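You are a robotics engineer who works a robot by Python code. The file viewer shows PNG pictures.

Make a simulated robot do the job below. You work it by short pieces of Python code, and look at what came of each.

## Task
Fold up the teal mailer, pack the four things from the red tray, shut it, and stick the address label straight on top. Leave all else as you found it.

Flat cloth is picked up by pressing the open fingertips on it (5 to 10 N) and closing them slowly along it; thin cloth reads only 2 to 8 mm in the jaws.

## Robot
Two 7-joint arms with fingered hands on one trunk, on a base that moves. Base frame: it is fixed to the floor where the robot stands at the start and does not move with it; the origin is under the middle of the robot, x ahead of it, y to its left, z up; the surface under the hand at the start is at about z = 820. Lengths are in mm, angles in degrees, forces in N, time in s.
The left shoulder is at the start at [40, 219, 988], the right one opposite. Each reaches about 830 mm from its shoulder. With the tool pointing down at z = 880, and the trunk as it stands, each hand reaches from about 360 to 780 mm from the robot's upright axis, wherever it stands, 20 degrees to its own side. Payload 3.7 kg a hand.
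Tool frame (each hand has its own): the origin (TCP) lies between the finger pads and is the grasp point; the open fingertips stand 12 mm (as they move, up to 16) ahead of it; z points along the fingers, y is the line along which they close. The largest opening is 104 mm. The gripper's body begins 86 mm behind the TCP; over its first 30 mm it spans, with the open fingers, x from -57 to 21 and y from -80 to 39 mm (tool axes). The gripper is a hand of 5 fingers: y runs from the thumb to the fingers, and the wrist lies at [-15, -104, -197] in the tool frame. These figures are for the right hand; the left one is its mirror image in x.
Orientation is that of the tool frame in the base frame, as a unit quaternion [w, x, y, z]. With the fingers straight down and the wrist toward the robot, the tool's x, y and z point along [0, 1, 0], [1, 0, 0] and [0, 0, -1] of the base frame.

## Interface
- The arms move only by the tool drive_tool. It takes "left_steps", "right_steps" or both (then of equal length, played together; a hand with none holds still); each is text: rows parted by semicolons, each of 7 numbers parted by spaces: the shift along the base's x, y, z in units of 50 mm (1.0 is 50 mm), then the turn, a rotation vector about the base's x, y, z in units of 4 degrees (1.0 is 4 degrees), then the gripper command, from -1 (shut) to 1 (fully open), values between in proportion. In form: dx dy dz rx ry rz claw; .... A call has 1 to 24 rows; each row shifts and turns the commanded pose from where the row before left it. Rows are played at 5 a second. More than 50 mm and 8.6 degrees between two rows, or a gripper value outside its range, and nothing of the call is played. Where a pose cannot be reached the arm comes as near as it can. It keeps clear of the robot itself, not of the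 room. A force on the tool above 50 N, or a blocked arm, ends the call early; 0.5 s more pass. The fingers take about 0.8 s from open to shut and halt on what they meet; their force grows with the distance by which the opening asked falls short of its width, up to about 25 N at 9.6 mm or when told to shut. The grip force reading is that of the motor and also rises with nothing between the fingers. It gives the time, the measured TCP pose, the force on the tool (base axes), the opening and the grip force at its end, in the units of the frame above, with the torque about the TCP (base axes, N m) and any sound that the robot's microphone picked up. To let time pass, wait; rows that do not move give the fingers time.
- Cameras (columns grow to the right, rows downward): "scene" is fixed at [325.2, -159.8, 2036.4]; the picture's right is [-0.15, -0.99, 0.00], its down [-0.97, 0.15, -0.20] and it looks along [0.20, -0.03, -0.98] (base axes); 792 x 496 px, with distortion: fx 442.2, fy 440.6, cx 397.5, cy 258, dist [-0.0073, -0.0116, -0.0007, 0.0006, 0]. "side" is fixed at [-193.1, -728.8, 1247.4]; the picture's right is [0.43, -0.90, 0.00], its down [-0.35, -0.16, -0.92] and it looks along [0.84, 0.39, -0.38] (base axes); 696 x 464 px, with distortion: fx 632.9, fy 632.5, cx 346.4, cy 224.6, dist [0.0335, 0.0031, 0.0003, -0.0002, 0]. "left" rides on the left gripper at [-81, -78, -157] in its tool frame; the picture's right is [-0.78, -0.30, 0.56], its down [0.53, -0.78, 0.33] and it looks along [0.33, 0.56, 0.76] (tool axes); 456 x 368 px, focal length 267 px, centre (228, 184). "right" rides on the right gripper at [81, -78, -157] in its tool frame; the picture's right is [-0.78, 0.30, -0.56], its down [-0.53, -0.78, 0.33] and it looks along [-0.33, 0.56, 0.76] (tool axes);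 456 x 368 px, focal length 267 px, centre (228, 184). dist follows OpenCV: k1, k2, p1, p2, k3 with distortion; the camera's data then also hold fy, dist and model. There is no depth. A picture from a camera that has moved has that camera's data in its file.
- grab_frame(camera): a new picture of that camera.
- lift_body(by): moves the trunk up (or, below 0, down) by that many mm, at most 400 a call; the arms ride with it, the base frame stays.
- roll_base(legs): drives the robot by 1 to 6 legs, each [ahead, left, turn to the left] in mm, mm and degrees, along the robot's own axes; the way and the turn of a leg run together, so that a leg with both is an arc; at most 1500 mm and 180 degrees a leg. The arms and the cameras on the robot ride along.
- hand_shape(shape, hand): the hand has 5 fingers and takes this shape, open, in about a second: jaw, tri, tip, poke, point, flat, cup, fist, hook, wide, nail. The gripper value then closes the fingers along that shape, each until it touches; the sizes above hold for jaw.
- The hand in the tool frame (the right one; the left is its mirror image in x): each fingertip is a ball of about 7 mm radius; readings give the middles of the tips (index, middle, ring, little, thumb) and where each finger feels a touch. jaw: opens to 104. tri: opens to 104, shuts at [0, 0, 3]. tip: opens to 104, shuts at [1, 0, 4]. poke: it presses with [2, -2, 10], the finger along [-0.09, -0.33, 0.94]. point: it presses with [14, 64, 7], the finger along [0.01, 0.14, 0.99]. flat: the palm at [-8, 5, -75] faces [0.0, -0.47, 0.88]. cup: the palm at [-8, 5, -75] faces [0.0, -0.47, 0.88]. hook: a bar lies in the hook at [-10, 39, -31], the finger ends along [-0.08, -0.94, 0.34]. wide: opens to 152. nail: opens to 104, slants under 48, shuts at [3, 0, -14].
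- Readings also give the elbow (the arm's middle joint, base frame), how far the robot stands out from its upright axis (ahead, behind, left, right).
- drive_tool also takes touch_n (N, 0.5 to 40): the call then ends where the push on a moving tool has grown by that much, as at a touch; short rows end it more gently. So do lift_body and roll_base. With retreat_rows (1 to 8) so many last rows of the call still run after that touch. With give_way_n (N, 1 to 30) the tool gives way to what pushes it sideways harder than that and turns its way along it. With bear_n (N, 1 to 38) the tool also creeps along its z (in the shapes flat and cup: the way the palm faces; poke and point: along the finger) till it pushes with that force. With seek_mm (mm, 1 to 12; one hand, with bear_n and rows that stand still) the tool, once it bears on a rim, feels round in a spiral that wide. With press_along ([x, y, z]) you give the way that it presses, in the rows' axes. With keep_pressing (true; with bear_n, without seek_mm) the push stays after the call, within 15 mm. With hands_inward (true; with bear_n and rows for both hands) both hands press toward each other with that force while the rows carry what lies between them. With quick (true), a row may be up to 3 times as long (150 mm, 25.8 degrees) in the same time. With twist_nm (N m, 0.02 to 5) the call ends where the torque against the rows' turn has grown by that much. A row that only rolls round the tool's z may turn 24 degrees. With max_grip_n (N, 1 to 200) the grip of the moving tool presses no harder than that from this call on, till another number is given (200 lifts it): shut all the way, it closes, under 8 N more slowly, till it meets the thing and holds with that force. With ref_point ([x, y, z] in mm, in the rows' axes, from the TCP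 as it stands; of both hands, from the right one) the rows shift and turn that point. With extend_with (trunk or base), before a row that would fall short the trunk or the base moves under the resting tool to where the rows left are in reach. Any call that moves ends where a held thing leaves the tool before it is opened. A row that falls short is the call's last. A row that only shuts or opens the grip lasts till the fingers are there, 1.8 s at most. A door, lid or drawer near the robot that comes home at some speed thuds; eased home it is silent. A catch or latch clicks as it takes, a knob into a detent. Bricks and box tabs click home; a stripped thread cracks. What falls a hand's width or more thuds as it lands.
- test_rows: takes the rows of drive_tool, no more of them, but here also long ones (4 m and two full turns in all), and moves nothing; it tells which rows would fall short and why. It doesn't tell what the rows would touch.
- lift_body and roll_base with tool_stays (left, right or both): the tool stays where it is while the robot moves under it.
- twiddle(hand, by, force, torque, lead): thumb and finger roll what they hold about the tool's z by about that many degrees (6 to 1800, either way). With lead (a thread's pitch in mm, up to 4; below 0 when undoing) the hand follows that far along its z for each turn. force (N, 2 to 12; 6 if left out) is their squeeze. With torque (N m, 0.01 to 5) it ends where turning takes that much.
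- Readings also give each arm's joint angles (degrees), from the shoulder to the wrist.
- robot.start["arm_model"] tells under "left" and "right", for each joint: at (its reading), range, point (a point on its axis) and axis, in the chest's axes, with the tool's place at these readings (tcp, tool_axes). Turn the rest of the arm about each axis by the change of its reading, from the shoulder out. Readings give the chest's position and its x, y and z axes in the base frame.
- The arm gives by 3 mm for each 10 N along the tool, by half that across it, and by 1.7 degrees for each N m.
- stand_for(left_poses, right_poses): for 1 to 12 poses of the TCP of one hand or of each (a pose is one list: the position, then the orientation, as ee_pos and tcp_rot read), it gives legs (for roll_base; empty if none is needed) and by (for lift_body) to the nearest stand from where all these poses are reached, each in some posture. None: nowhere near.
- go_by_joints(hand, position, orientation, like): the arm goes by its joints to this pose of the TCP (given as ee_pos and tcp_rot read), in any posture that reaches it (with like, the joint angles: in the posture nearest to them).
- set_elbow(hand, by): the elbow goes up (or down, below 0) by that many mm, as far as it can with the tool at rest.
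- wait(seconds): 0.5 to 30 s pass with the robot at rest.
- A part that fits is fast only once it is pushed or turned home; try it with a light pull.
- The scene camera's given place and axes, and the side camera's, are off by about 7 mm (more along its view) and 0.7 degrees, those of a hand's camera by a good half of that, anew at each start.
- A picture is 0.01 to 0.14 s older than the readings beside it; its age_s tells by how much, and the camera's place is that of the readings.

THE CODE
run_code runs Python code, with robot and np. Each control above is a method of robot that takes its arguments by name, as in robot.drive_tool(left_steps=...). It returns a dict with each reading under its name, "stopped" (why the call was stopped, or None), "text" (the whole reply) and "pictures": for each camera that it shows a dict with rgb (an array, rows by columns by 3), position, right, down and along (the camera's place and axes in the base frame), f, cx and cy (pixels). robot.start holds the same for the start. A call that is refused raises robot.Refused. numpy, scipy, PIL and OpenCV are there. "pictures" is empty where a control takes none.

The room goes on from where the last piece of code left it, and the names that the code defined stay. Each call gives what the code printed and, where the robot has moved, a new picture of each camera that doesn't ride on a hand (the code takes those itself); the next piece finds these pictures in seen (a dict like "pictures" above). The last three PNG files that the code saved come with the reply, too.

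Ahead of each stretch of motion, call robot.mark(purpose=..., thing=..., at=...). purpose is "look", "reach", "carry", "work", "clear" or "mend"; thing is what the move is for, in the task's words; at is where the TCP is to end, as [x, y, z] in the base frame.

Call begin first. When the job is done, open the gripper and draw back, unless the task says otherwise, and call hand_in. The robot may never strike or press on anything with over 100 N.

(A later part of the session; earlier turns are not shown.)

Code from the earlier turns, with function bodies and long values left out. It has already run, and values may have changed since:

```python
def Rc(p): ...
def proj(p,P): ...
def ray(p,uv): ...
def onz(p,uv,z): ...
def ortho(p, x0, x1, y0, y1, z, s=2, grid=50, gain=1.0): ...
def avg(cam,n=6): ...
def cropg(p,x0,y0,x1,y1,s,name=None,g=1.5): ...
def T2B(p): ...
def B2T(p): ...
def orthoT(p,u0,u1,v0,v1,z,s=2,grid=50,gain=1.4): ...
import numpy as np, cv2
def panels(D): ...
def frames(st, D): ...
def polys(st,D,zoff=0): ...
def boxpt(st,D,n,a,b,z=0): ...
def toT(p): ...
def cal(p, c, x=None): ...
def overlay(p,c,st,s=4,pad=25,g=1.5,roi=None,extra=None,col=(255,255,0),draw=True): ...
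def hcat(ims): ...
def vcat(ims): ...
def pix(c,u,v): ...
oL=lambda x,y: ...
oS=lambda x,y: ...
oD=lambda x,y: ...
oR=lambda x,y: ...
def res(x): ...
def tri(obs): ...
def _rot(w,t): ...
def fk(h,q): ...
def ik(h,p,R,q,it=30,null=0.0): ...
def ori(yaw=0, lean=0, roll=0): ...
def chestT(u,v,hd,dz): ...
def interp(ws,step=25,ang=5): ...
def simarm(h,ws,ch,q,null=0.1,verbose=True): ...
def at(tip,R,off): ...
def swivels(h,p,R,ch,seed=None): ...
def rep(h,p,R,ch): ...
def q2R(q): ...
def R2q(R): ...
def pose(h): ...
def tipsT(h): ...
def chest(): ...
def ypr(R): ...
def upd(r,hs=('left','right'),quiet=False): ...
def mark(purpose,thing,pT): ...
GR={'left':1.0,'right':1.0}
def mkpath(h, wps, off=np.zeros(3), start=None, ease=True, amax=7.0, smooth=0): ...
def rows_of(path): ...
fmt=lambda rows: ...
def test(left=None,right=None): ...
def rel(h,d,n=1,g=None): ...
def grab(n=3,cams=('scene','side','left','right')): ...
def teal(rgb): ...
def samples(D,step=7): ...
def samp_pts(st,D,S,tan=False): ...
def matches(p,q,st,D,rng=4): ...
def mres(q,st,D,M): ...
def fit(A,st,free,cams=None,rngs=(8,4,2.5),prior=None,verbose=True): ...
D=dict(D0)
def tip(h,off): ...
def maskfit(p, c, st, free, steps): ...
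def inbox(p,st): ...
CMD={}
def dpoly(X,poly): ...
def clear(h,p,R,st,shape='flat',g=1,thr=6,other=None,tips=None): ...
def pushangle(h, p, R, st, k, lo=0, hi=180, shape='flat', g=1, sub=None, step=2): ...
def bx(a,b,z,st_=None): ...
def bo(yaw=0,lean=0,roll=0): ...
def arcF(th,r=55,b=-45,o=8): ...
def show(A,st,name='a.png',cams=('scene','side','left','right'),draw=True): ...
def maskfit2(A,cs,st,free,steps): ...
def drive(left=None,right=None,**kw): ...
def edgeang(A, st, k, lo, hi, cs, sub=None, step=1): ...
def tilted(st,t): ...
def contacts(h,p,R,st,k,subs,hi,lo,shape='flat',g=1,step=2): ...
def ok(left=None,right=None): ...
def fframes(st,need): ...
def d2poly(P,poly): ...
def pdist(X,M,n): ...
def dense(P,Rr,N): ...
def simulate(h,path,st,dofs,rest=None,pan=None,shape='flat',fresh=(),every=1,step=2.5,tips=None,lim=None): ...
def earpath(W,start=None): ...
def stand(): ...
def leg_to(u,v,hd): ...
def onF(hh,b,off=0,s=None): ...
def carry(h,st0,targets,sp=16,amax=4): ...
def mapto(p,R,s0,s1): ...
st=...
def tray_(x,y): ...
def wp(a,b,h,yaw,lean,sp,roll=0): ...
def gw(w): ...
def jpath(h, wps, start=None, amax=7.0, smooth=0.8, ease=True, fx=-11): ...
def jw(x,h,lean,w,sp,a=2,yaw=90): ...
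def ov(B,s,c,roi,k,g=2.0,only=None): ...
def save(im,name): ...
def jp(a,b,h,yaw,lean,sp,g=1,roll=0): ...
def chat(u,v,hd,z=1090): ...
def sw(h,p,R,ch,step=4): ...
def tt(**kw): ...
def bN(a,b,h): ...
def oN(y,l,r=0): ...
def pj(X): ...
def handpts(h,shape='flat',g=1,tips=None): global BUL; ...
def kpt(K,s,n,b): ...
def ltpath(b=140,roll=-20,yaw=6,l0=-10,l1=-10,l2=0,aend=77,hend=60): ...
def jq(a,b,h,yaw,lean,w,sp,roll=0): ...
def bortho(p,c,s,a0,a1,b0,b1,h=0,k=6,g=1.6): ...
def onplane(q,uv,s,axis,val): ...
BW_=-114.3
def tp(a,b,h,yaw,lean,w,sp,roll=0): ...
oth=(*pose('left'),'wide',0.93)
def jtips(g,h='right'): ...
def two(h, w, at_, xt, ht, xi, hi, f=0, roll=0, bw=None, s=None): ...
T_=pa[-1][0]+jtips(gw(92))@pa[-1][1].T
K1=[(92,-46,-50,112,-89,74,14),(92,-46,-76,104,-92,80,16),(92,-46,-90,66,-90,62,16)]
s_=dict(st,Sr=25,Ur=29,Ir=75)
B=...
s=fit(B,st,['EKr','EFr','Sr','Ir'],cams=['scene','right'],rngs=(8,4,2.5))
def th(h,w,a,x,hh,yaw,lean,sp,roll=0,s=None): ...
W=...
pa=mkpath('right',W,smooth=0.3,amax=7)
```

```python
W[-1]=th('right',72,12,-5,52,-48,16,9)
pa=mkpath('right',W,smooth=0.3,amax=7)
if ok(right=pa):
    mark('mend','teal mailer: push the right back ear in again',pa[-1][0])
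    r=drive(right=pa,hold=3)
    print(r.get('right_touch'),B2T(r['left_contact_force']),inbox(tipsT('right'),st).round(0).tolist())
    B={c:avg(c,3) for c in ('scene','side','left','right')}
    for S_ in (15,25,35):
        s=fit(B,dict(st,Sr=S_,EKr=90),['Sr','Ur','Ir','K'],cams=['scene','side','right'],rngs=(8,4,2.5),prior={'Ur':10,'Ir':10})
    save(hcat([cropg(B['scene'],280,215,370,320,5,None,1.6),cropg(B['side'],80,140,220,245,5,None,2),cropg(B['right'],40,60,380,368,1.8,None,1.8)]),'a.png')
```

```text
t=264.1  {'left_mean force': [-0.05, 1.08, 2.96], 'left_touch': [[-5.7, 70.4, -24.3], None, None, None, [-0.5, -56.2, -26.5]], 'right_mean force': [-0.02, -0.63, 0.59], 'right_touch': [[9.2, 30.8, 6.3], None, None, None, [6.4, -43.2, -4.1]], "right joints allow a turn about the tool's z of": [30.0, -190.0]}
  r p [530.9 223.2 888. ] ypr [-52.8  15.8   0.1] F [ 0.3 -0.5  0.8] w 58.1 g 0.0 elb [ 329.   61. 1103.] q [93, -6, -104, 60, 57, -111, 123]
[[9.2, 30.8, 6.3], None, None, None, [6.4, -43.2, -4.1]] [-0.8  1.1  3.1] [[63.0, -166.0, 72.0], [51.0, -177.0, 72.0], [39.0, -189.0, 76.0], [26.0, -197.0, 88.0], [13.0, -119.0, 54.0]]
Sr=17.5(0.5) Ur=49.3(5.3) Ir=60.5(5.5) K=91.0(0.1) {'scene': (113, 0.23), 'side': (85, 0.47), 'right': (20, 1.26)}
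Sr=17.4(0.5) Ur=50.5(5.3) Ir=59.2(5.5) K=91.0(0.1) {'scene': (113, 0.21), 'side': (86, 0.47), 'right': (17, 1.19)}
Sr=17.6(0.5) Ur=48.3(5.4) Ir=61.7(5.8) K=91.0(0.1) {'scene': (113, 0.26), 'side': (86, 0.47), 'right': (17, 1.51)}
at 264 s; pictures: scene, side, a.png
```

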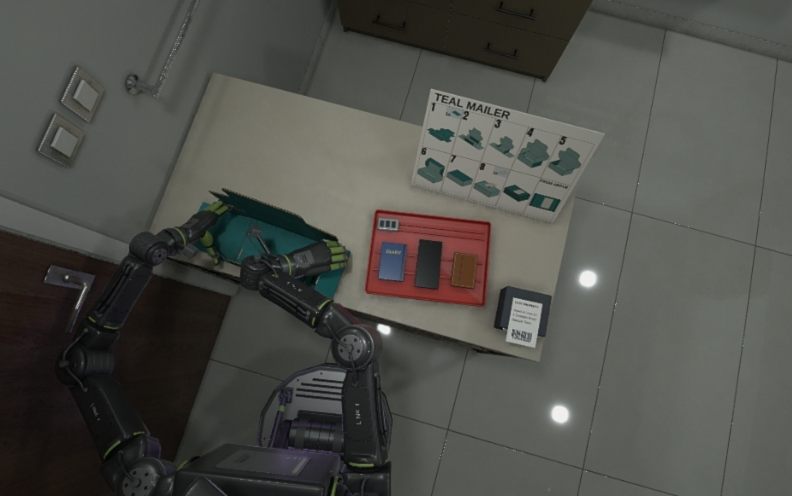

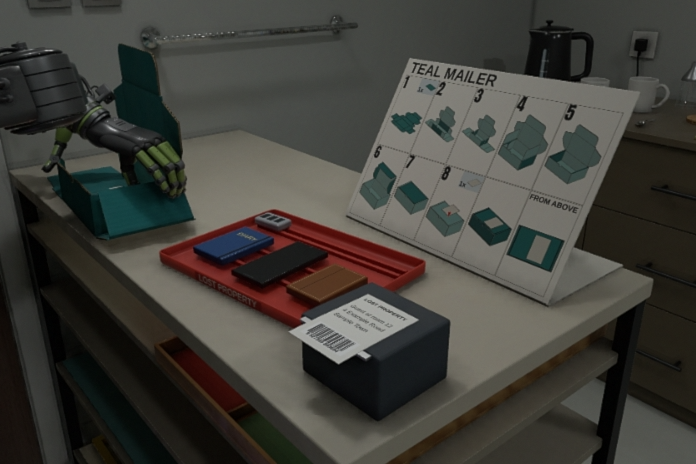

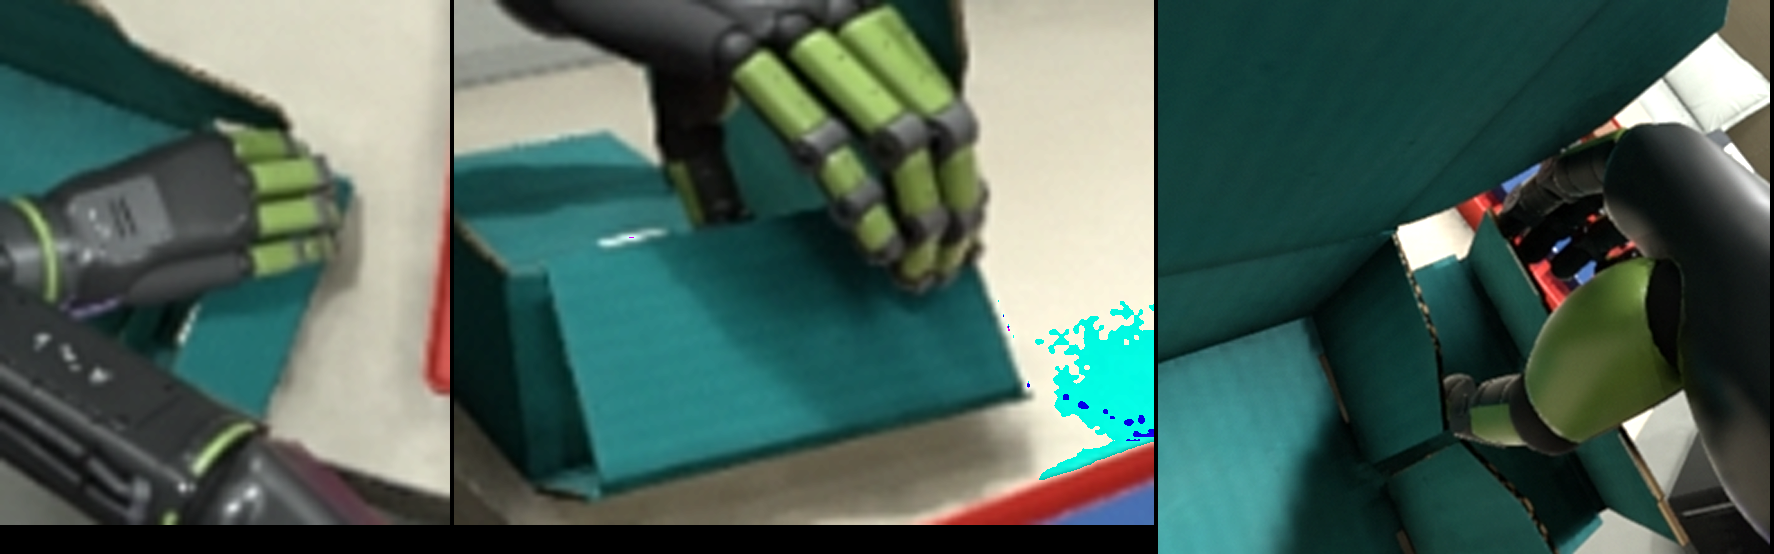

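```python
st.update(Sr=17.5,Ur=30,Ir=74,EKr=84,EFr=87,K=90.7)
W1=[th('right',76,10,-10,84,-47,15,16),th('right',80,4,-20,114,-42,15,18),th('right',88,-24,-72,112,-24,15,22,8),th('right',90,-40,-93,66,-16,15,22,14),th('right',90,-42,-93,14,-16,17,18,16)]
W2=[th('right',90,-42,-81,11,-16,17,6,16),th('right',90,-42,-75,24,-15,15,7,16),th('right',90,-43,-64,38,-14,11,9,15),th('right',90,-44,-46,50,-12,6,11,12),th('right',90,-45,-26,57,-8,2,12,8),th('right',90,-45,-9,58,-4,0,10,4)]
K3=[(92,-46,-11,86,-8.5,60,12),(92,-46,10,91,-9,61,14),(92,-46,33,80,-9.5,61,12),(92,-46,34,66,-9.5,61,8),(92,-45,30,55,-9.5,61,8),(92,-44,22,48,-9.5,61,7)]
W3=[(*two('right',w,a_,xt,ht,xi,hi),sp,gw(w)) for w,a_,xt,ht,xi,hi,sp in K3]
pa=mkpath('right',W1+W2+W3,smooth=0.3,amax=7)
print(len(pa),tt(right=pa))
s3,rest=simulate('right',pa,dict(st,v=st['v']-0.8),['Sr','Ur','Ir'],rest={'Sr':17.5,'Ur':30,'Ir':72},shape='jaw',every=1,step=1.0,lim={'Sr':(-2,90.5),'Ur':(-2,64)})
for i,a in enumerate(pa):
    c={k:v for k,v in clear('right',a[0],a[1],st,'jaw',a[2],6,other=oth).items() if k not in('Sr','Ur','Ir','EKr','EFr')}
    T_=a[0]+jtips(a[2])@a[1].T
    if c or T_[:4,2].min()<862: print(i,c,T_[[2,3]].round(0).tolist())
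```

```text
36 every row is in reach
1 {'Sr': 18, 'Ur': 31, 'Ir': 73} []
2 {'Sr': 18, 'Ur': 30, 'Ir': 72} []
3 {'Sr': 18, 'Ur': 30, 'Ir': 72} []
4 {'Sr': 18, 'Ur': 30, 'Ir': 72} []
5 {'Sr': 18, 'Ur': 30, 'Ir': 72} []
6 {'Sr': 18, 'Ur': 30, 'Ir': 72} []
7 {'Sr': 18, 'Ur': 30, 'Ir': 72} []
8 {'Sr': 18, 'Ur': 30, 'Ir': 72} []
9 {'Sr': 18, 'Ur': 30, 'Ir': 72} []
10 {'Sr': 18, 'Ur': 30, 'Ir': 72} []
11 {'Sr': 18, 'Ur': 30, 'Ir': 72} []
12 {'Sr': 18, 'Ur': 30, 'Ir': 72} []
13 {'Sr': 18, 'Ur': 30, 'Ir': 72} []
14 {'Sr': 18, 'Ur': 30, 'Ir': 72} []
15 {'Sr': 24, 'Ur': 31, 'Ir': 72} ['Ur-thumb1:0.2N', 'Ir-thumb1:0.2N']
16 {'Sr': 28, 'Ur': 32, 'Ir': 72} ['Ur-thumb1:0.5N', 'Ir-thumb1:0.5N']
17 {'Sr': 34, 'Ur': 32, 'Ir': 72} ['Ur-thumb1:0.4N', 'Ir-thumb1:0.1N']
18 {'Sr': 41, 'Ur': 32, 'Ir': 72} ['Ur-thumb1:0.7N']
19 {'Sr': 49, 'Ur': 31, 'Ir': 72} ['Ur-thumb1:1.0N']
20 {'Sr': 58, 'Ur': 30, 'Ir': 72} ['Sr-thumb1:0.5N', 'Ur-thumb1:0.8N']
21 {'Sr': 66, 'Ur': 30, 'Ir': 72} ['Sr-thumb1:0.8N', 'Ur-thumb1:0.8N']
22 {'Sr': 75, 'Ur': 30, 'Ir': 72} ['Sr-thumb1:0.8N', 'Ur-thumb1:0.8N']
23 {'Sr': 82, 'Ur': 30, 'Ir': 72} ['Sr-thumb1:0.9N', 'Ur-thumb1:0.9N']
24 {'Sr': 88, 'Ur': 30, 'Ir': 72} ['Sr-thumb1:1.1N', 'Ur-thumb1:0.7N']
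25 {'Sr': 89, 'Ur': 30, 'Ir': 72} ['Sr-idx1:1.2N', 'Ur-idx1:0.6N']
26 {'Sr': 90, 'Ur': 30, 'Ir': 72} ['Sr-idx1:1.2N', 'Ur-idx1:0.6N']
27 {'Sr': 90, 'Ur': 30, 'Ir': 72} ['Sr-idx1:1.4N', 'Ur-idx1:0.4N']
28 {'Sr': 89, 'Ur': 30, 'Ir': 72} ['Sr-idx1:1.7N', 'Ur-idx1:0.1N']
29 {'Sr': 89, 'Ur': 30, 'Ir': 72} ['Sr-idx1:1.8N']
30 {'Sr': 88, 'Ur': 30, 'Ir': 72} ['Sr-idx1:1.7N', 'Ur-idx1:0.1N']
31 {'Sr': 88, 'Ur': 32, 'Ir': 74} ['Sr-idx1:1.6N', 'Ur-idx1:0.1N', 'Ir-thumb0:0.2N']
32 {'Sr': 89, 'Ur': 40, 'Ir': 82} ['Sr-idx1:1.6N', 'Ur-idx1:0.2N', 'Ir-thumb0:0.6N']
33 {'Sr': 89, 'Ur': 48, 'Ir': 90} ['Sr-idx1:1.6N', 'Ur-idx1:0.7N', 'Ir-thumb0:1.1N']
34 {'Sr': 90, 'Ur': 56, 'Ir': 99} ['Sr-idx1:1.5N', 'Ur-idx1:1.2N', 'Ir-thumb0:1.7N']
35 {'Sr': 90, 'Ur': 60, 'Ir': 104} ['Sr-idx1:1.6N', 'Ur-idx1:1.4N', 'Ir-thumb0:1.9N']
0 {'Wr': 'idx4:5'} [[530.0, 179.0, 898.0], [515.0, 173.0, 913.0]]
1 {'Wr': 'idx3:4'} [[530.0, 176.0, 906.0], [515.0, 171.0, 921.0]]
2 {'Wr': 'idx3:2'} [[531.0, 172.0, 921.0], [516.0, 167.0, 936.0]]
3 {'Wr': 'idx2:1'} [[532.0, 167.0, 938.0], [517.0, 161.0, 953.0]]
4 {'Wr': 'idx2:2'} [[533.0, 161.0, 955.0], [519.0, 155.0, 970.0]]
13 {} [[522.0, 113.0, 857.0], [510.0, 97.0, 868.0]]
14 {} [[522.0, 118.0, 855.0], [511.0, 102.0, 866.0]]
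15 {} [[523.0, 123.0, 857.0], [512.0, 107.0, 868.0]]
16 {} [[524.0, 127.0, 862.0], [513.0, 111.0, 873.0]]
25 {'Wr': 'mid4:3'} [[538.0, 210.0, 882.0], [536.0, 194.0, 898.0]]
26 {'Wr': 'mid4:-1'} [[538.0, 210.0, 884.0], [538.0, 195.0, 901.0]]
27 {'Wr': 'mid4:-2'} [[536.0, 210.0, 885.0], [536.0, 195.0, 902.0]]
28 {'Wr': 'mid4:0'} [[530.0, 211.0, 885.0], [529.0, 195.0, 902.0]]
29 {'Wr': 'mid4:5'} [[525.0, 212.0, 886.0], [522.0, 197.0, 903.0]]
at 264 s; pictures: scene, side
```

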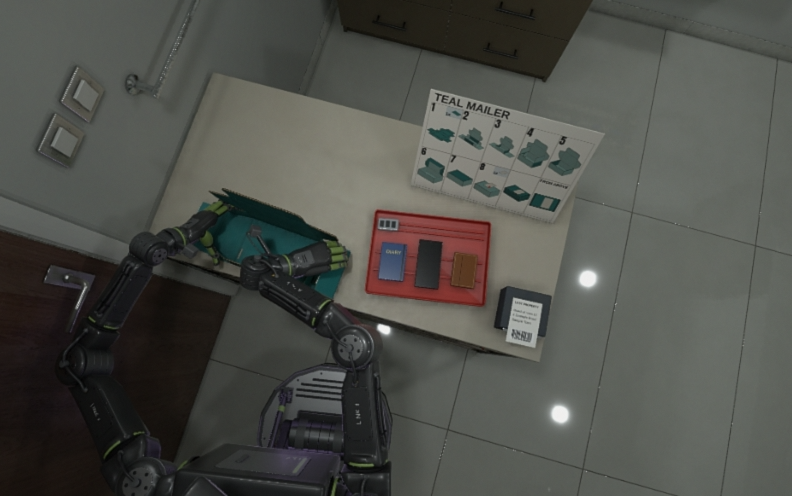

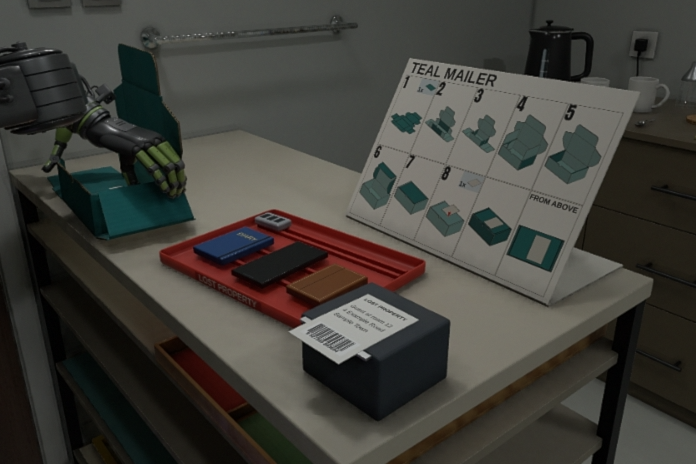

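```python
W1=[th('right',72,5,-12,84,-49,15,16),th('right',74,-5,-22,114,-44,15,18),th('right',86,-30,-72,112,-24,16,22,8),th('right',90,-42,-92,66,-15,20,22,13),th('right',90,-43,-91,15,-13,23,18,14)]
W2=[th('right',90,-43,-81,11,-13,23,6,14),th('right',90,-44,-75,24,-13,19,7,14),th('right',88,-46,-64,38,-13,13,9,14),th('right',86,-48,-46,50,-12,7,11,12),th('right',84,-50,-26,57,-8,3,12,8),th('right',84,-50,-9,58,-4,0,10,4)]
pa=mkpath('right',W1+W2,smooth=0.3,amax=7)
bad=[]
for i,a in enumerate(pa):
    c={k:v for k,v in clear('right',a[0],a[1],st,'jaw',a[2],4,other=oth).items() if k not in('Sr','Ur','Ir','EKr','EFr')}
    T_=a[0]+jtips(a[2])@a[1].T
    if c or T_[:4,2].min()<861: bad.append((i,c,T_[[2,3]].round(0).tolist()))
print(len(pa),bad)
if not bad and ok(right=pa):
    mark('mend','teal mailer: raise the right side wall again',pa[-1][0])
    r=drive(right=pa,hold=2)
    print(r.get('right_touch'),B2T(r['left_contact_force']),inbox(tipsT('right'),st).round(0).tolist())
    B={c:avg(c,3) for c in ('scene','side','left','right')}
    s=fit(B,dict(st,Sr=88,EKr=90),['u','v','yaw','Sr','Ur','Ir','K'],rngs=(8,4,2.5),prior={'Ur':10,'Ir':10})
    o=['Sr','Ur','Ir']
    save(hcat([ov(B,s,'scene',(260,210,350,315),5,1.6,o),ov(B,s,'side',(60,140,200,245),5,2,o),ov(B,s,'right',(40,60,380,368),1.8,2,o)]),'a.png')
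```

```text
25 []
t=270.3  {'left_mean force': [0.65, 1.95, 1.89], 'left_touch': [[-5.8, 71.3, -24.1], None, None, None, [1.4, -56.0, -25.6]], 'right_mean force': [-0.54, -1.79, 0.12], 'right_touch': [[14.4, 44.6, -12.6], None, None, None, [7.0, -42.6, -2.6]], "right joints allow a turn about the tool's z of": [100.0, -160.0]}
  r p [489.9 244.7 882.8] ypr [-8.8  0.   4.2] F [-0.6 -1.9  1.1] w 68.5 g 6.0 elb [ 341.  -53. 1154.] q [102, 14, -108, 94, 63, -77, 106]
[[14.4, 44.6, -12.6], None, None, None, [7.0, -42.6, -2.6]] [-0.2  1.3  1.5] [[34.0, -124.0, 57.0], [33.0, -139.0, 56.0], [33.0, -157.0, 57.0], [30.0, -172.0, 69.0], [-48.0, -124.0, 57.0]]
u=509.6(0.3) v=368.6(0.4) yaw=-4.8(0.1) Sr=87.5(0.3) Ur=26.9(2.2) Ir=73.3(10.0) K=91.2(0.1) {'scene': (58, 0.26), 'side': (91, 0.52), 'left': (23, 0.69), 'right': (58, 0.31)}
at 270 s; pictures: scene, side, a.png
```

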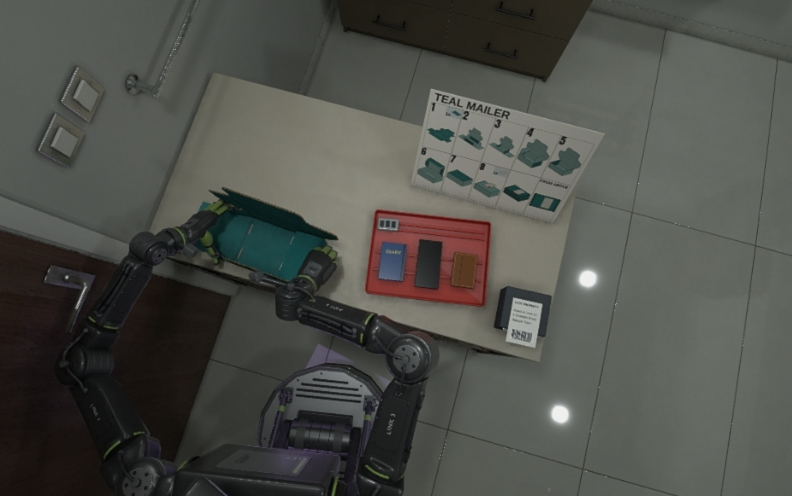

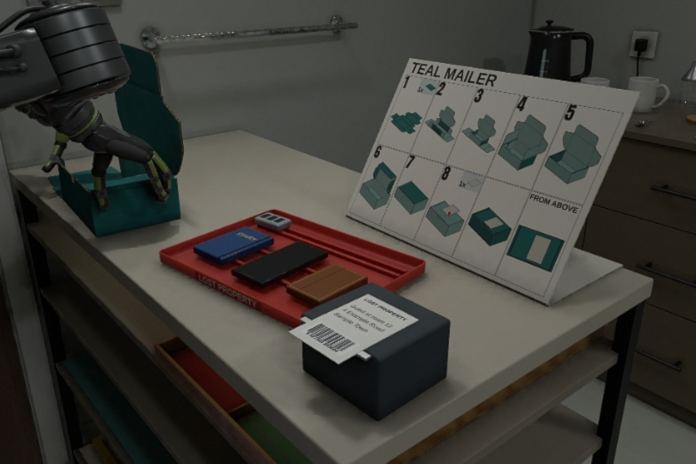

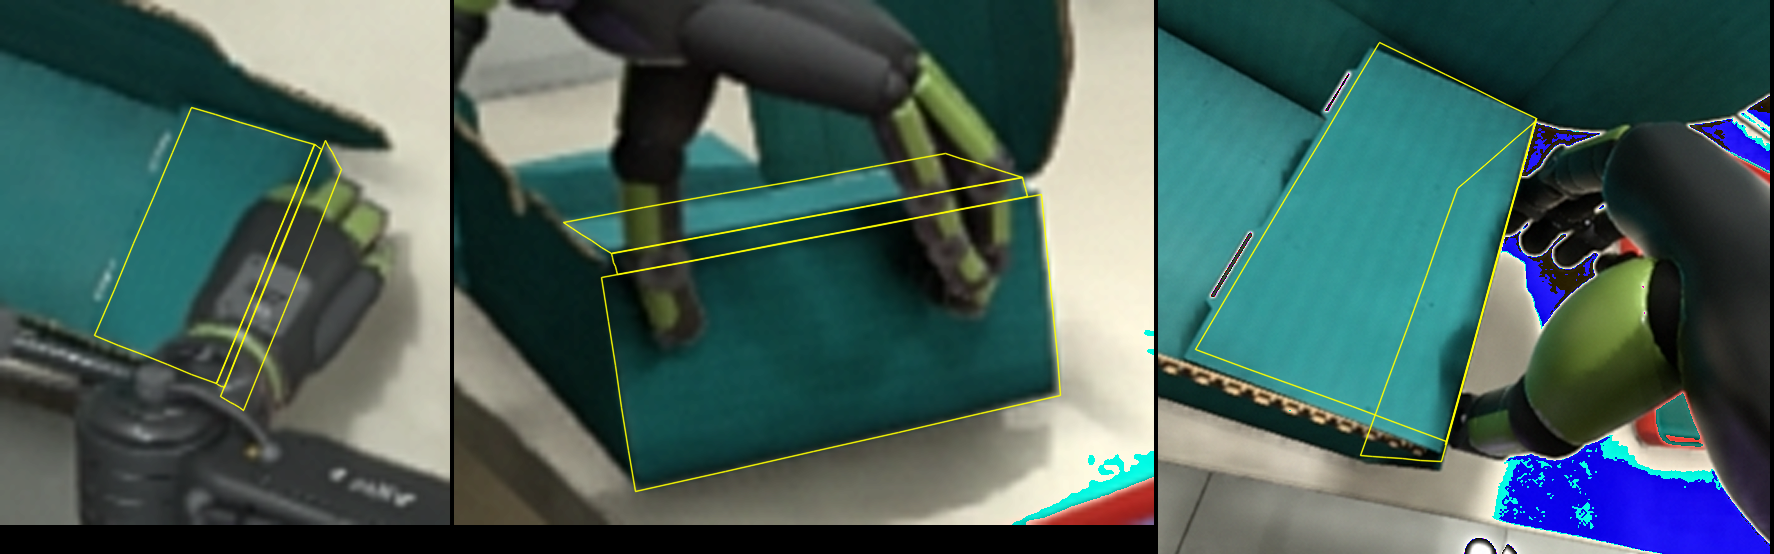

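```python
import inspect
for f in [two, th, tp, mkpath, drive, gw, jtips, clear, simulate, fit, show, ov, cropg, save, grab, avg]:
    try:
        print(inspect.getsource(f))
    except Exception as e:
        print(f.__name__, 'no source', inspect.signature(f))
print(st)
print(pose('left'), pose('right'))
A=grab()
print(A.keys())
```

```text
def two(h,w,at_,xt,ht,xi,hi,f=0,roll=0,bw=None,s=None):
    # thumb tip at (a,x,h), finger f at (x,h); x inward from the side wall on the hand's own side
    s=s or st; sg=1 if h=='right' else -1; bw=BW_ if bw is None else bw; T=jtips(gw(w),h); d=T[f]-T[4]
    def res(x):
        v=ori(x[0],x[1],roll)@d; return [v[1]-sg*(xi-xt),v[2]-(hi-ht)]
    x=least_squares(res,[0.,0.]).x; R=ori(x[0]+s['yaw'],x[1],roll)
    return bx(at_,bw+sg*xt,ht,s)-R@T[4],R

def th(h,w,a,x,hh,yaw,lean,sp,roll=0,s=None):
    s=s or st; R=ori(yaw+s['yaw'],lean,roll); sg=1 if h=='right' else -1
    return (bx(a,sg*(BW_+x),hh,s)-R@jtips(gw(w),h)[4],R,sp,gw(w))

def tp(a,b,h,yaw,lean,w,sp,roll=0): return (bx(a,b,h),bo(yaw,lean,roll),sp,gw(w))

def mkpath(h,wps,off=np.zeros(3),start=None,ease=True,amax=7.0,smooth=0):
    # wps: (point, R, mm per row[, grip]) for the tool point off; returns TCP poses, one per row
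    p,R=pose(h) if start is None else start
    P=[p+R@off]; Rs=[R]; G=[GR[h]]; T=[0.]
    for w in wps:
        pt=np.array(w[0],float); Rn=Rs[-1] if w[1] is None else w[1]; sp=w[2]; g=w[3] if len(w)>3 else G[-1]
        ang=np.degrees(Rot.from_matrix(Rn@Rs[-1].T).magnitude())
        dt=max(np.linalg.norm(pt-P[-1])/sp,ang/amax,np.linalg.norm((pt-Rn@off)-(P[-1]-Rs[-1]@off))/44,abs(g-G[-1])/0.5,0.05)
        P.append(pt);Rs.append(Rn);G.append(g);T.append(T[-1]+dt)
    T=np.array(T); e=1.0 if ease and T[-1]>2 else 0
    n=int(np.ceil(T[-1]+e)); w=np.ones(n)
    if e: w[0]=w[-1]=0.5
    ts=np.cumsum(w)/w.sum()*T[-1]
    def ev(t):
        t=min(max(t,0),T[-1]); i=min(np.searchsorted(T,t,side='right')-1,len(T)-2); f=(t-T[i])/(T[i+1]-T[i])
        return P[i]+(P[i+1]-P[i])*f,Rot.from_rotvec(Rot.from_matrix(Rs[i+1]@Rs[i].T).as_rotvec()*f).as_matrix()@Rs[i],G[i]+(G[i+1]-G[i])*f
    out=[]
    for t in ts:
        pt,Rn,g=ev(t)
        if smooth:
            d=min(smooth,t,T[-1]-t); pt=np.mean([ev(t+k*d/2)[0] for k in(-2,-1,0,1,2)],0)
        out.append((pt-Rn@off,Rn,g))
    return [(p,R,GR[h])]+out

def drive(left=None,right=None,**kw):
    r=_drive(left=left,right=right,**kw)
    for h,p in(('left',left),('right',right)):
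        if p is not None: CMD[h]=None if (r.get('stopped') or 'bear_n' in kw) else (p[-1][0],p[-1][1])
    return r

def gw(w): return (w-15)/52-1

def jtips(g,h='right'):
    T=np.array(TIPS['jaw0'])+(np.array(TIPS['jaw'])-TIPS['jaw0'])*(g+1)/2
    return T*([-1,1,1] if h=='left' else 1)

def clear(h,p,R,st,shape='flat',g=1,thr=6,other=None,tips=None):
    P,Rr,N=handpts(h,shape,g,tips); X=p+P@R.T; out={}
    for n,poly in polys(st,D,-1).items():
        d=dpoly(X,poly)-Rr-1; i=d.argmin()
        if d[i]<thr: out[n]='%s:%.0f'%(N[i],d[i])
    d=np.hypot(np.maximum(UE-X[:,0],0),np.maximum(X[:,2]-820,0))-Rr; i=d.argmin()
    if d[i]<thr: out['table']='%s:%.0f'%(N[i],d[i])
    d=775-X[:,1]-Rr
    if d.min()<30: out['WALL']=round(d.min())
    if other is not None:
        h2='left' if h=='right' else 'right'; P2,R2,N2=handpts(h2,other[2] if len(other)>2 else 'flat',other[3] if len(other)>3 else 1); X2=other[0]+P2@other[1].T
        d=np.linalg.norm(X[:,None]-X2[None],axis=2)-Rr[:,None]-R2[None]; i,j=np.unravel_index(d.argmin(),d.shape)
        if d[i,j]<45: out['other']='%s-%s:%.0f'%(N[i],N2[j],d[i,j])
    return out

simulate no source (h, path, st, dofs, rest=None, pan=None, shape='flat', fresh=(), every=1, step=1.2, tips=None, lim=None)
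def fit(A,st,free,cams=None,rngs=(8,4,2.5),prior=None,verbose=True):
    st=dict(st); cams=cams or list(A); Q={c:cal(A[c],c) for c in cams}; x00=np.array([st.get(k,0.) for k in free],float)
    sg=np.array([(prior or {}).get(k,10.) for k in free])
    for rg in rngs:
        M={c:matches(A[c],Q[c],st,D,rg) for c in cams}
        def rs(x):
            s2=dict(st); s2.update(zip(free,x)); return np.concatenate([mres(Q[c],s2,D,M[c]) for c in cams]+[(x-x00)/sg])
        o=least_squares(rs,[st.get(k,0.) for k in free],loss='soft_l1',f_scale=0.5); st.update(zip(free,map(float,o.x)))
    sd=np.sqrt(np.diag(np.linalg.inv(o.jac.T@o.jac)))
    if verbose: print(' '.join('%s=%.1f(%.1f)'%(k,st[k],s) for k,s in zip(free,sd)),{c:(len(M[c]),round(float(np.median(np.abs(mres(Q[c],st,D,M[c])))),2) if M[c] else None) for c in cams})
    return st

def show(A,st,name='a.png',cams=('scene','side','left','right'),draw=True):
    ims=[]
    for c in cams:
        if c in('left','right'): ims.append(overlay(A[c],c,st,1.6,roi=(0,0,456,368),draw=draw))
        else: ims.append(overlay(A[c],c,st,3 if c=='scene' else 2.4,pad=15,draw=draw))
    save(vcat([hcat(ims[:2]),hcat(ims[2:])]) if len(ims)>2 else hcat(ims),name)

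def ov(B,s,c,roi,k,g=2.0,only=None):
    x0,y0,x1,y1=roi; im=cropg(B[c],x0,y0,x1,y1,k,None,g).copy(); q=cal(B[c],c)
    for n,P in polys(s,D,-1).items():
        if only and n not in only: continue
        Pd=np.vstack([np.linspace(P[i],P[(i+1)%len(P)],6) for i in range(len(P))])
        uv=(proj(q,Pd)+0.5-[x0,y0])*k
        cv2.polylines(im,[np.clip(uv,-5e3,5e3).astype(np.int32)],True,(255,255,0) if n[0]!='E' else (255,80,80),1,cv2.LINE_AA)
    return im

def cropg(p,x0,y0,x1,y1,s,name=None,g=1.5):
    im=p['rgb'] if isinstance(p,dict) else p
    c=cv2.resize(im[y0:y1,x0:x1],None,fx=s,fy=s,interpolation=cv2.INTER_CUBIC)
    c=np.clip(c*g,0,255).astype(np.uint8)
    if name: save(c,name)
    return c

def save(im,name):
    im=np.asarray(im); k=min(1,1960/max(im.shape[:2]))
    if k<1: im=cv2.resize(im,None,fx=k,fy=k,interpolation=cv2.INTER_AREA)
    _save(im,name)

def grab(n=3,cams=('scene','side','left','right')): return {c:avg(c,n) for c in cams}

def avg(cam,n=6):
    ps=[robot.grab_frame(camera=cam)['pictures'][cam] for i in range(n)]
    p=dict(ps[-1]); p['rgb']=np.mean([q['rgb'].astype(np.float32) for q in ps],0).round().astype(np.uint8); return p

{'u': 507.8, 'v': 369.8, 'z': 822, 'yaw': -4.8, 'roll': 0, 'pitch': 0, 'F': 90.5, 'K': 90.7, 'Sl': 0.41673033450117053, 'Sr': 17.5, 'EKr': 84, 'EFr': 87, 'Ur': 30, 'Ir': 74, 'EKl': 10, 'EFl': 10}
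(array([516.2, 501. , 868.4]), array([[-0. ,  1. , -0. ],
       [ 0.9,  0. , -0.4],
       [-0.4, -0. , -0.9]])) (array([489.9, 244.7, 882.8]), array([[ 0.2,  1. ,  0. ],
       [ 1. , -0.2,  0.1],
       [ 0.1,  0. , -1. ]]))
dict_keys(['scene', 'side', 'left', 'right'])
at 270 s; pictures: none, as the robot has not moved
```

```python
st.update(u=509,v=369,Sr=87.5,Ur=28,Ir=73)
A=grab(4)
show(A,st,'a.png')
show(A,st,'b.png',draw=False)
print(D)
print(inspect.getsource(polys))
```

```text
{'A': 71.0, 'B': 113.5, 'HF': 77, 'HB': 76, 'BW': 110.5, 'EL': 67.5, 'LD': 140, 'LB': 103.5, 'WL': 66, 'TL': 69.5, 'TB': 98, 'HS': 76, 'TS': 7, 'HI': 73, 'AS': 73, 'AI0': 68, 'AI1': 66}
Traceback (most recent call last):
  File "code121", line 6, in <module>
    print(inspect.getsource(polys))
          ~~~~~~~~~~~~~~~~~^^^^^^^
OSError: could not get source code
at 270 s; pictures: a.png, b.png
```

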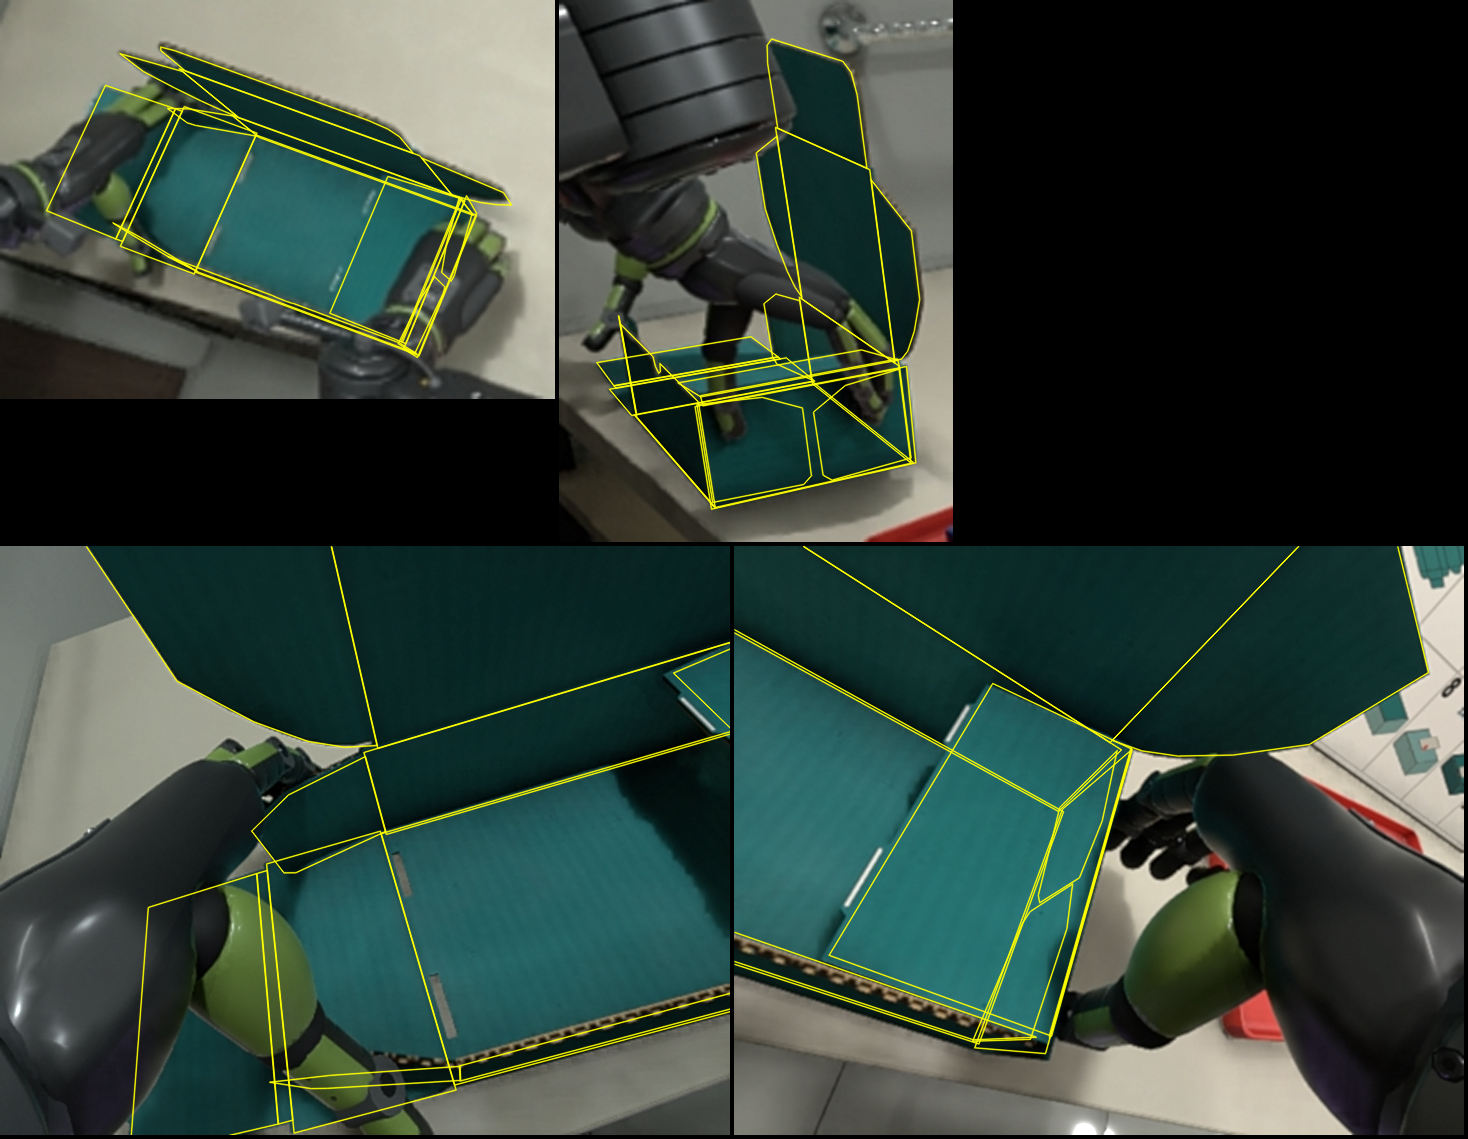

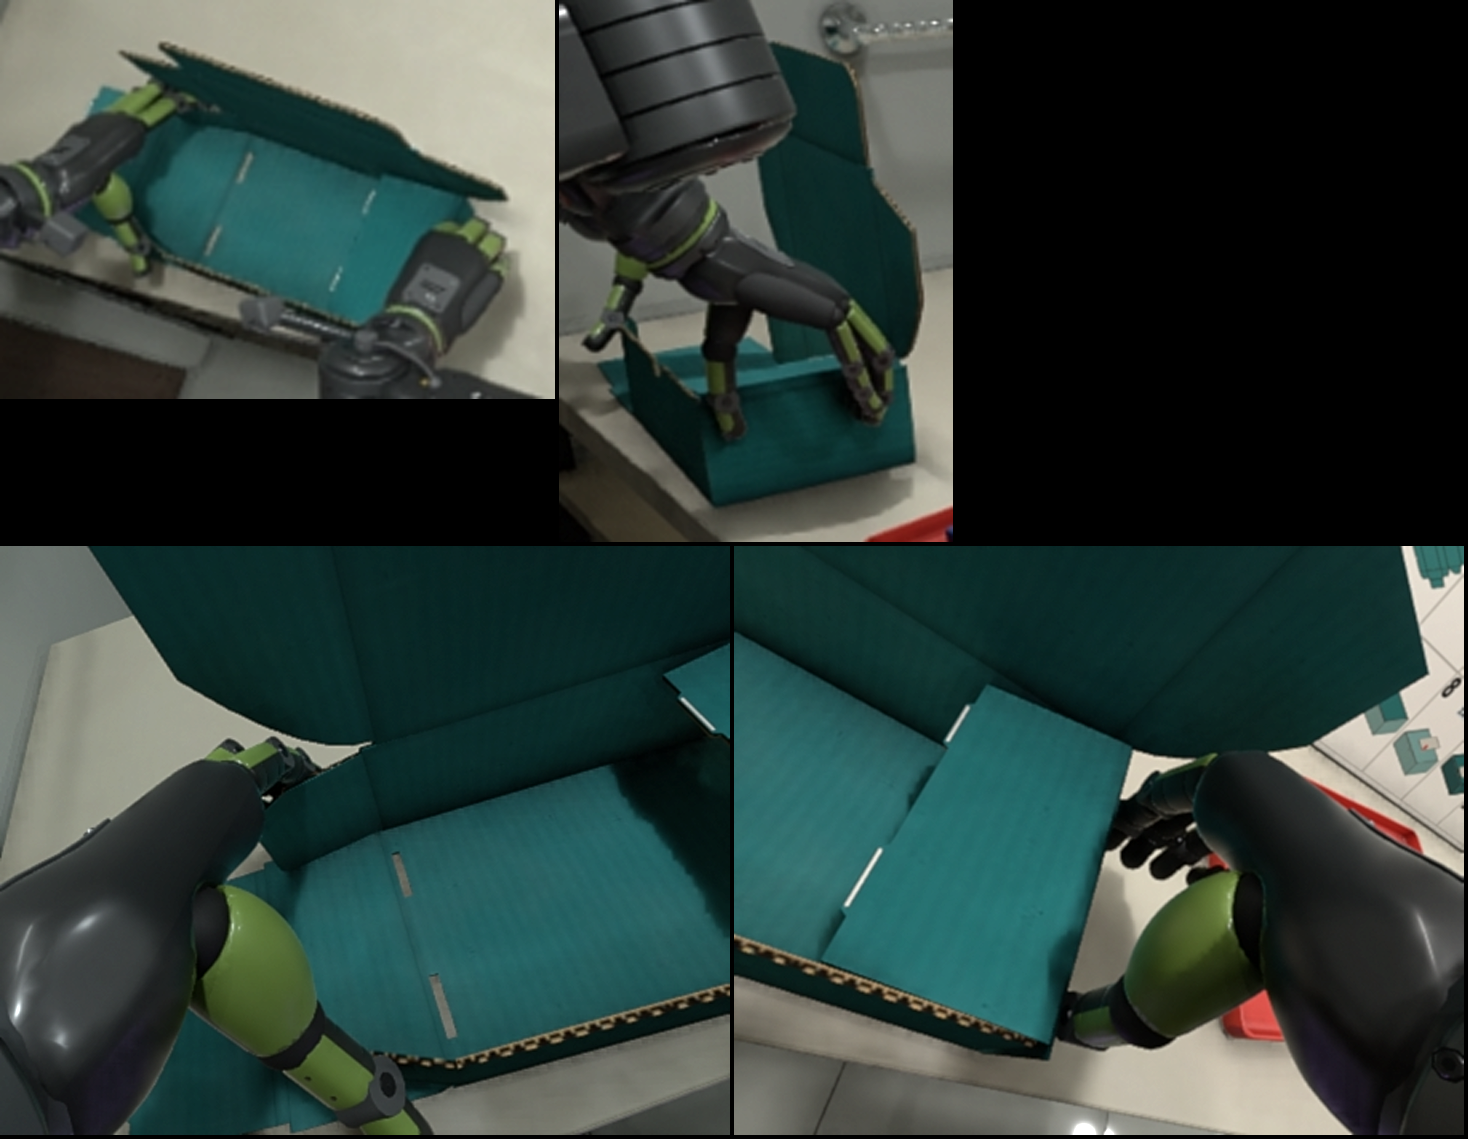

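```python
K3=[(84,-50,-11,86,-8.5,60,12),(86,-50,10,91,-9,61,14),(90,-48,33,80,-9.5,61,12),(92,-46,34,66,-9.5,61,8),(92,-45,30,55,-9.5,61,8),(92,-44,22,48,-9.5,61,7)]
W=[(*two('right',w,a,xt,ht,xi,hi),sp,gw(w)) for (w,a,xt,ht,xi,hi,sp) in K3]
P=mkpath('right',W,smooth=0.3,start=CMD['right'])
print(len(P), GR)
pl,Rl=pose('left'); oth=(pl,Rl,'wide',GR['left'])
for p,R,g in P:
    T=p+jtips(g)@R.T
    tb=np.array([inbox(t,st) for t in T]); 
    print(np.round(ypr(R)), 'idx',np.round(tb[0]),'mid',np.round(tb[1]),'th',np.round(tb[4]),clear('right',p,R,st,'jaw',g,6,oth))
print(tt(right=P))
```

```text
13 {'left': 0.93, 'right': 0.32692307692307687}
[-9. -0.  4.] idx [[  33. -122.   57.]] mid [[  32. -139.   56.]] th [[ -51. -123.   58.]] {'EFr': 'thumb1:2', 'EKr': 'idx1:0', 'Sr': 'thumb1:-4', 'Ur': 'thumb1:-3', 'Ir': 'idx2:1'}
[-8. -3.  3.] idx [[  33. -122.   58.]] mid [[  32. -139.   56.]] th [[ -51. -123.   63.]] {'EFr': 'thumb1:4', 'EKr': 'idx1:0', 'Sr': 'thumb1:-2', 'Ur': 'thumb1:-2', 'Ir': 'thumb1:0'}
[ -8. -10.   2.] idx [[  32. -123.   59.]] mid [[  31. -139.   58.]] th [[ -51. -124.   74.]] {'EFr': 'thumb0:5', 'EKr': 'idx1:0', 'Sr': 'idx1:-2', 'Ur': 'idx2:-1', 'Ir': 'idx2:0'}
[ -7. -16.   0.] idx [[  30. -123.   60.]] mid [[  29. -140.   59.]] th [[ -50. -125.   84.]] {'EKr': 'idx1:0', 'Sr': 'idx1:-2', 'Ur': 'idx1:-1', 'Ir': 'idx2:-0'}
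[-13. -18.   0.] idx [[  30. -123.   60.]] mid [[  27. -140.   60.]] th [[ -50. -118.   88.]] {'EKr': 'idx0:1', 'Sr': 'idx1:-2', 'Ur': 'idx1:-1', 'Ir': 'thumb0:0'}
[-19. -19.   0.] idx [[  29. -123.   61.]] mid [[  25. -140.   60.]] th [[ -50. -109.   90.]] {'EKr': 'idx0:1', 'Sr': 'idx1:-1', 'Ur': 'idx1:-1', 'Ir': 'idx2:2'}
[-26. -18.  -0.] idx [[  29. -123.   61.]] mid [[  23. -139.   60.]] th [[ -50. -100.   89.]] {'EKr': 'idx0:1', 'Sr': 'idx1:-1', 'Ur': 'idx1:-0', 'Ir': 'thumb0:2'}
[-32. -15.  -0.] idx [[  29. -124.   61.]] mid [[  22. -139.   60.]] th [[-49. -91.  85.]] {'EKr': 'idx0:1', 'Sr': 'idx1:-1', 'Ur': 'idx1:-0', 'Ir': 'thumb0:-1'}
[-37. -12.  -0.] idx [[  29. -124.   61.]] mid [[  20. -138.   60.]] th [[-48. -82.  80.]] {'EKr': 'idx0:2', 'Sr': 'idx1:-0', 'Ur': 'idx1:0', 'Ir': 'thumb0:-4'}
[-37.  -5.   0.] idx [[  34. -124.   61.]] mid [[  24. -138.   60.]] th [[-47. -81.  70.]] {'EKr': 'idx1:2', 'Sr': 'idx1:-1', 'Ur': 'idx1:-1', 'Ir': 'thumb0:-1'}
[-35.   1.   0.] idx [[  37. -124.   61.]] mid [[  28. -139.   60.]] th [[-46. -82.  60.]] {'EKr': 'idx1:1', 'Sr': 'idx1:-2', 'Ur': 'idx1:-2', 'Ir': 'thumb1:-8'}
[-31.   7.   0.] idx [[  40. -124.   61.]] mid [[  32. -139.   60.]] th [[-45. -88.  51.]] {'EKr': 'idx1:1', 'Sr': 'idx1:-2', 'Ur': 'idx1:-2', 'Ir': 'thumb2:-4'}
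[-29.   9.   0.] idx [[  42. -124.   61.]] mid [[  35. -139.   60.]] th [[-44. -92.  48.]] {'EKr': 'idx1:1', 'Sr': 'idx1:-2', 'Ur': 'idx1:-2', 'Ir': 'thumb2:-8'}
every row is in reach
at 270 s; pictures: scene, side
```

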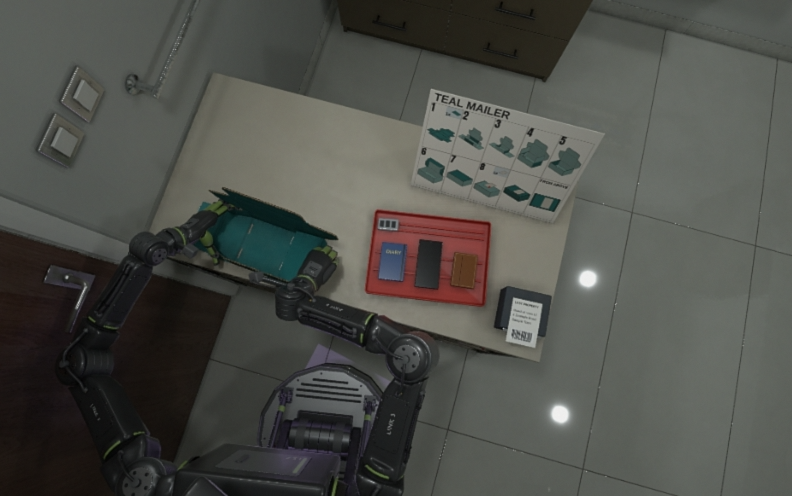

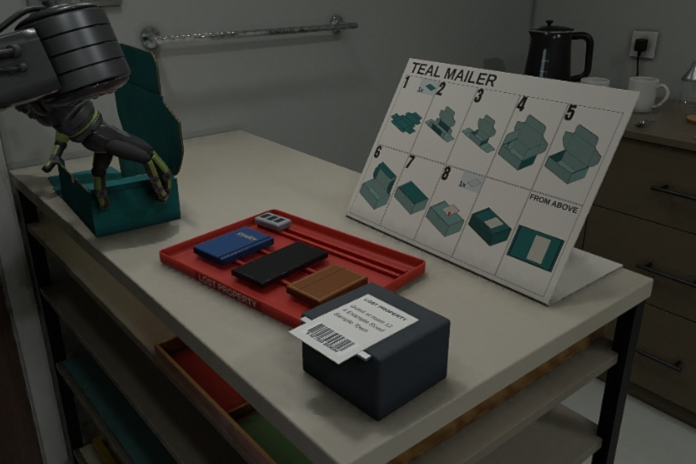

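```python
mark('work','right inner side wall of the mailer',P[-1][0])
r=drive(right=P)
print(r['text'])
A=grab(3)
st.update(Ur=70,Ir=95)
show(A,st,'a.png',draw=False)
```

```text
t=273.2  {'left_touch': [[-5.8, 71.4, -24.5], None, None, None, [0.2, -54.6, -26.4]], 'right_touch': [None, None, None, None, [-3.8, -46.0, 7.3]], "right joints allow a turn about the tool's z of": [60.0, -180.0]}
  r p [497.6 259.8 880.1] ypr [-28.5   8.7   0.1] F [0.  1.1 0.3] w 76.6 g 0.1 elb [ 334.   32. 1156.] q [103, -1, -113, 81, 67, -92, 121]
time: 273.2
left_ee_pos: [677.7, 240.4, 868.2]
left_tcp_rot: [0.111, 0.823, 0.529, -0.176]
left_contact_force: [0.3, 0.2, 2.5]
left_torque: [-0.02, -0.03, 0.05]
left_gripper_width: 145.8
left_grasp_force: 0.0
left_shape: wide
left_fingertips: [[-5.9, 81.3, -13.3], [11.0, 80.6, -10.2], [27.7, 79.2, -11.6], [43.0, 71.1, -29.4], [-1.3, -81.7, -13.4]]
left_touch: [[-5.8, 71.4, -24.5], -, -, -, [0.2, -54.6, -26.4]]
left_joint angles: [70.4, 49.3, -67.0, 77.0, 87.3, -53.0, 19.7]
left_elbow: [381.7, 540.0, 1026.4]
right_ee_pos: [560.6, 29.1, 880.1]
right_tcp_rot: [0.072, 0.946, 0.316, 0.025]
right_contact_force: [0.5, 1.0, 0.3]
right_torque: [0.08, 0.06, -0.06]
right_gripper_width: 76.6
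right_grasp_force: 0.1
right_shape: jaw
right_fingertips: [[6.1, 45.6, 4.4], [-11.9, 44.4, 3.8], [-27.7, 46.1, 0.9], [-43.0, 46.7, -14.3], [2.1, -47.3, 2.8]]
right_touch: [-, -, -, -, [-3.8, -46.0, 7.3]]
right_joint angles: [102.8, -1.0, -112.9, 80.6, 66.6, -92.0, 121.1]
right_elbow: [316.8, -110.3, 1156.2]
right joints allow a turn about the tool's z of: [60.0, -180.0]
trunk travel left (down, up): [-328.0, 143.0]
robot x, y, heading: [24.1, 172.5, -14.6]
stands out: [710.0, 384.0, 521.0, 277.0]
chest position: [29.9, 171.0, 1092.5]
chest axes: [[0.9672, -0.254, -0.0021], [0.2539, 0.9672, -0.0018], [0.0025, 0.0012, 1.0]]
at 273 s; pictures: scene, side, a.png
```

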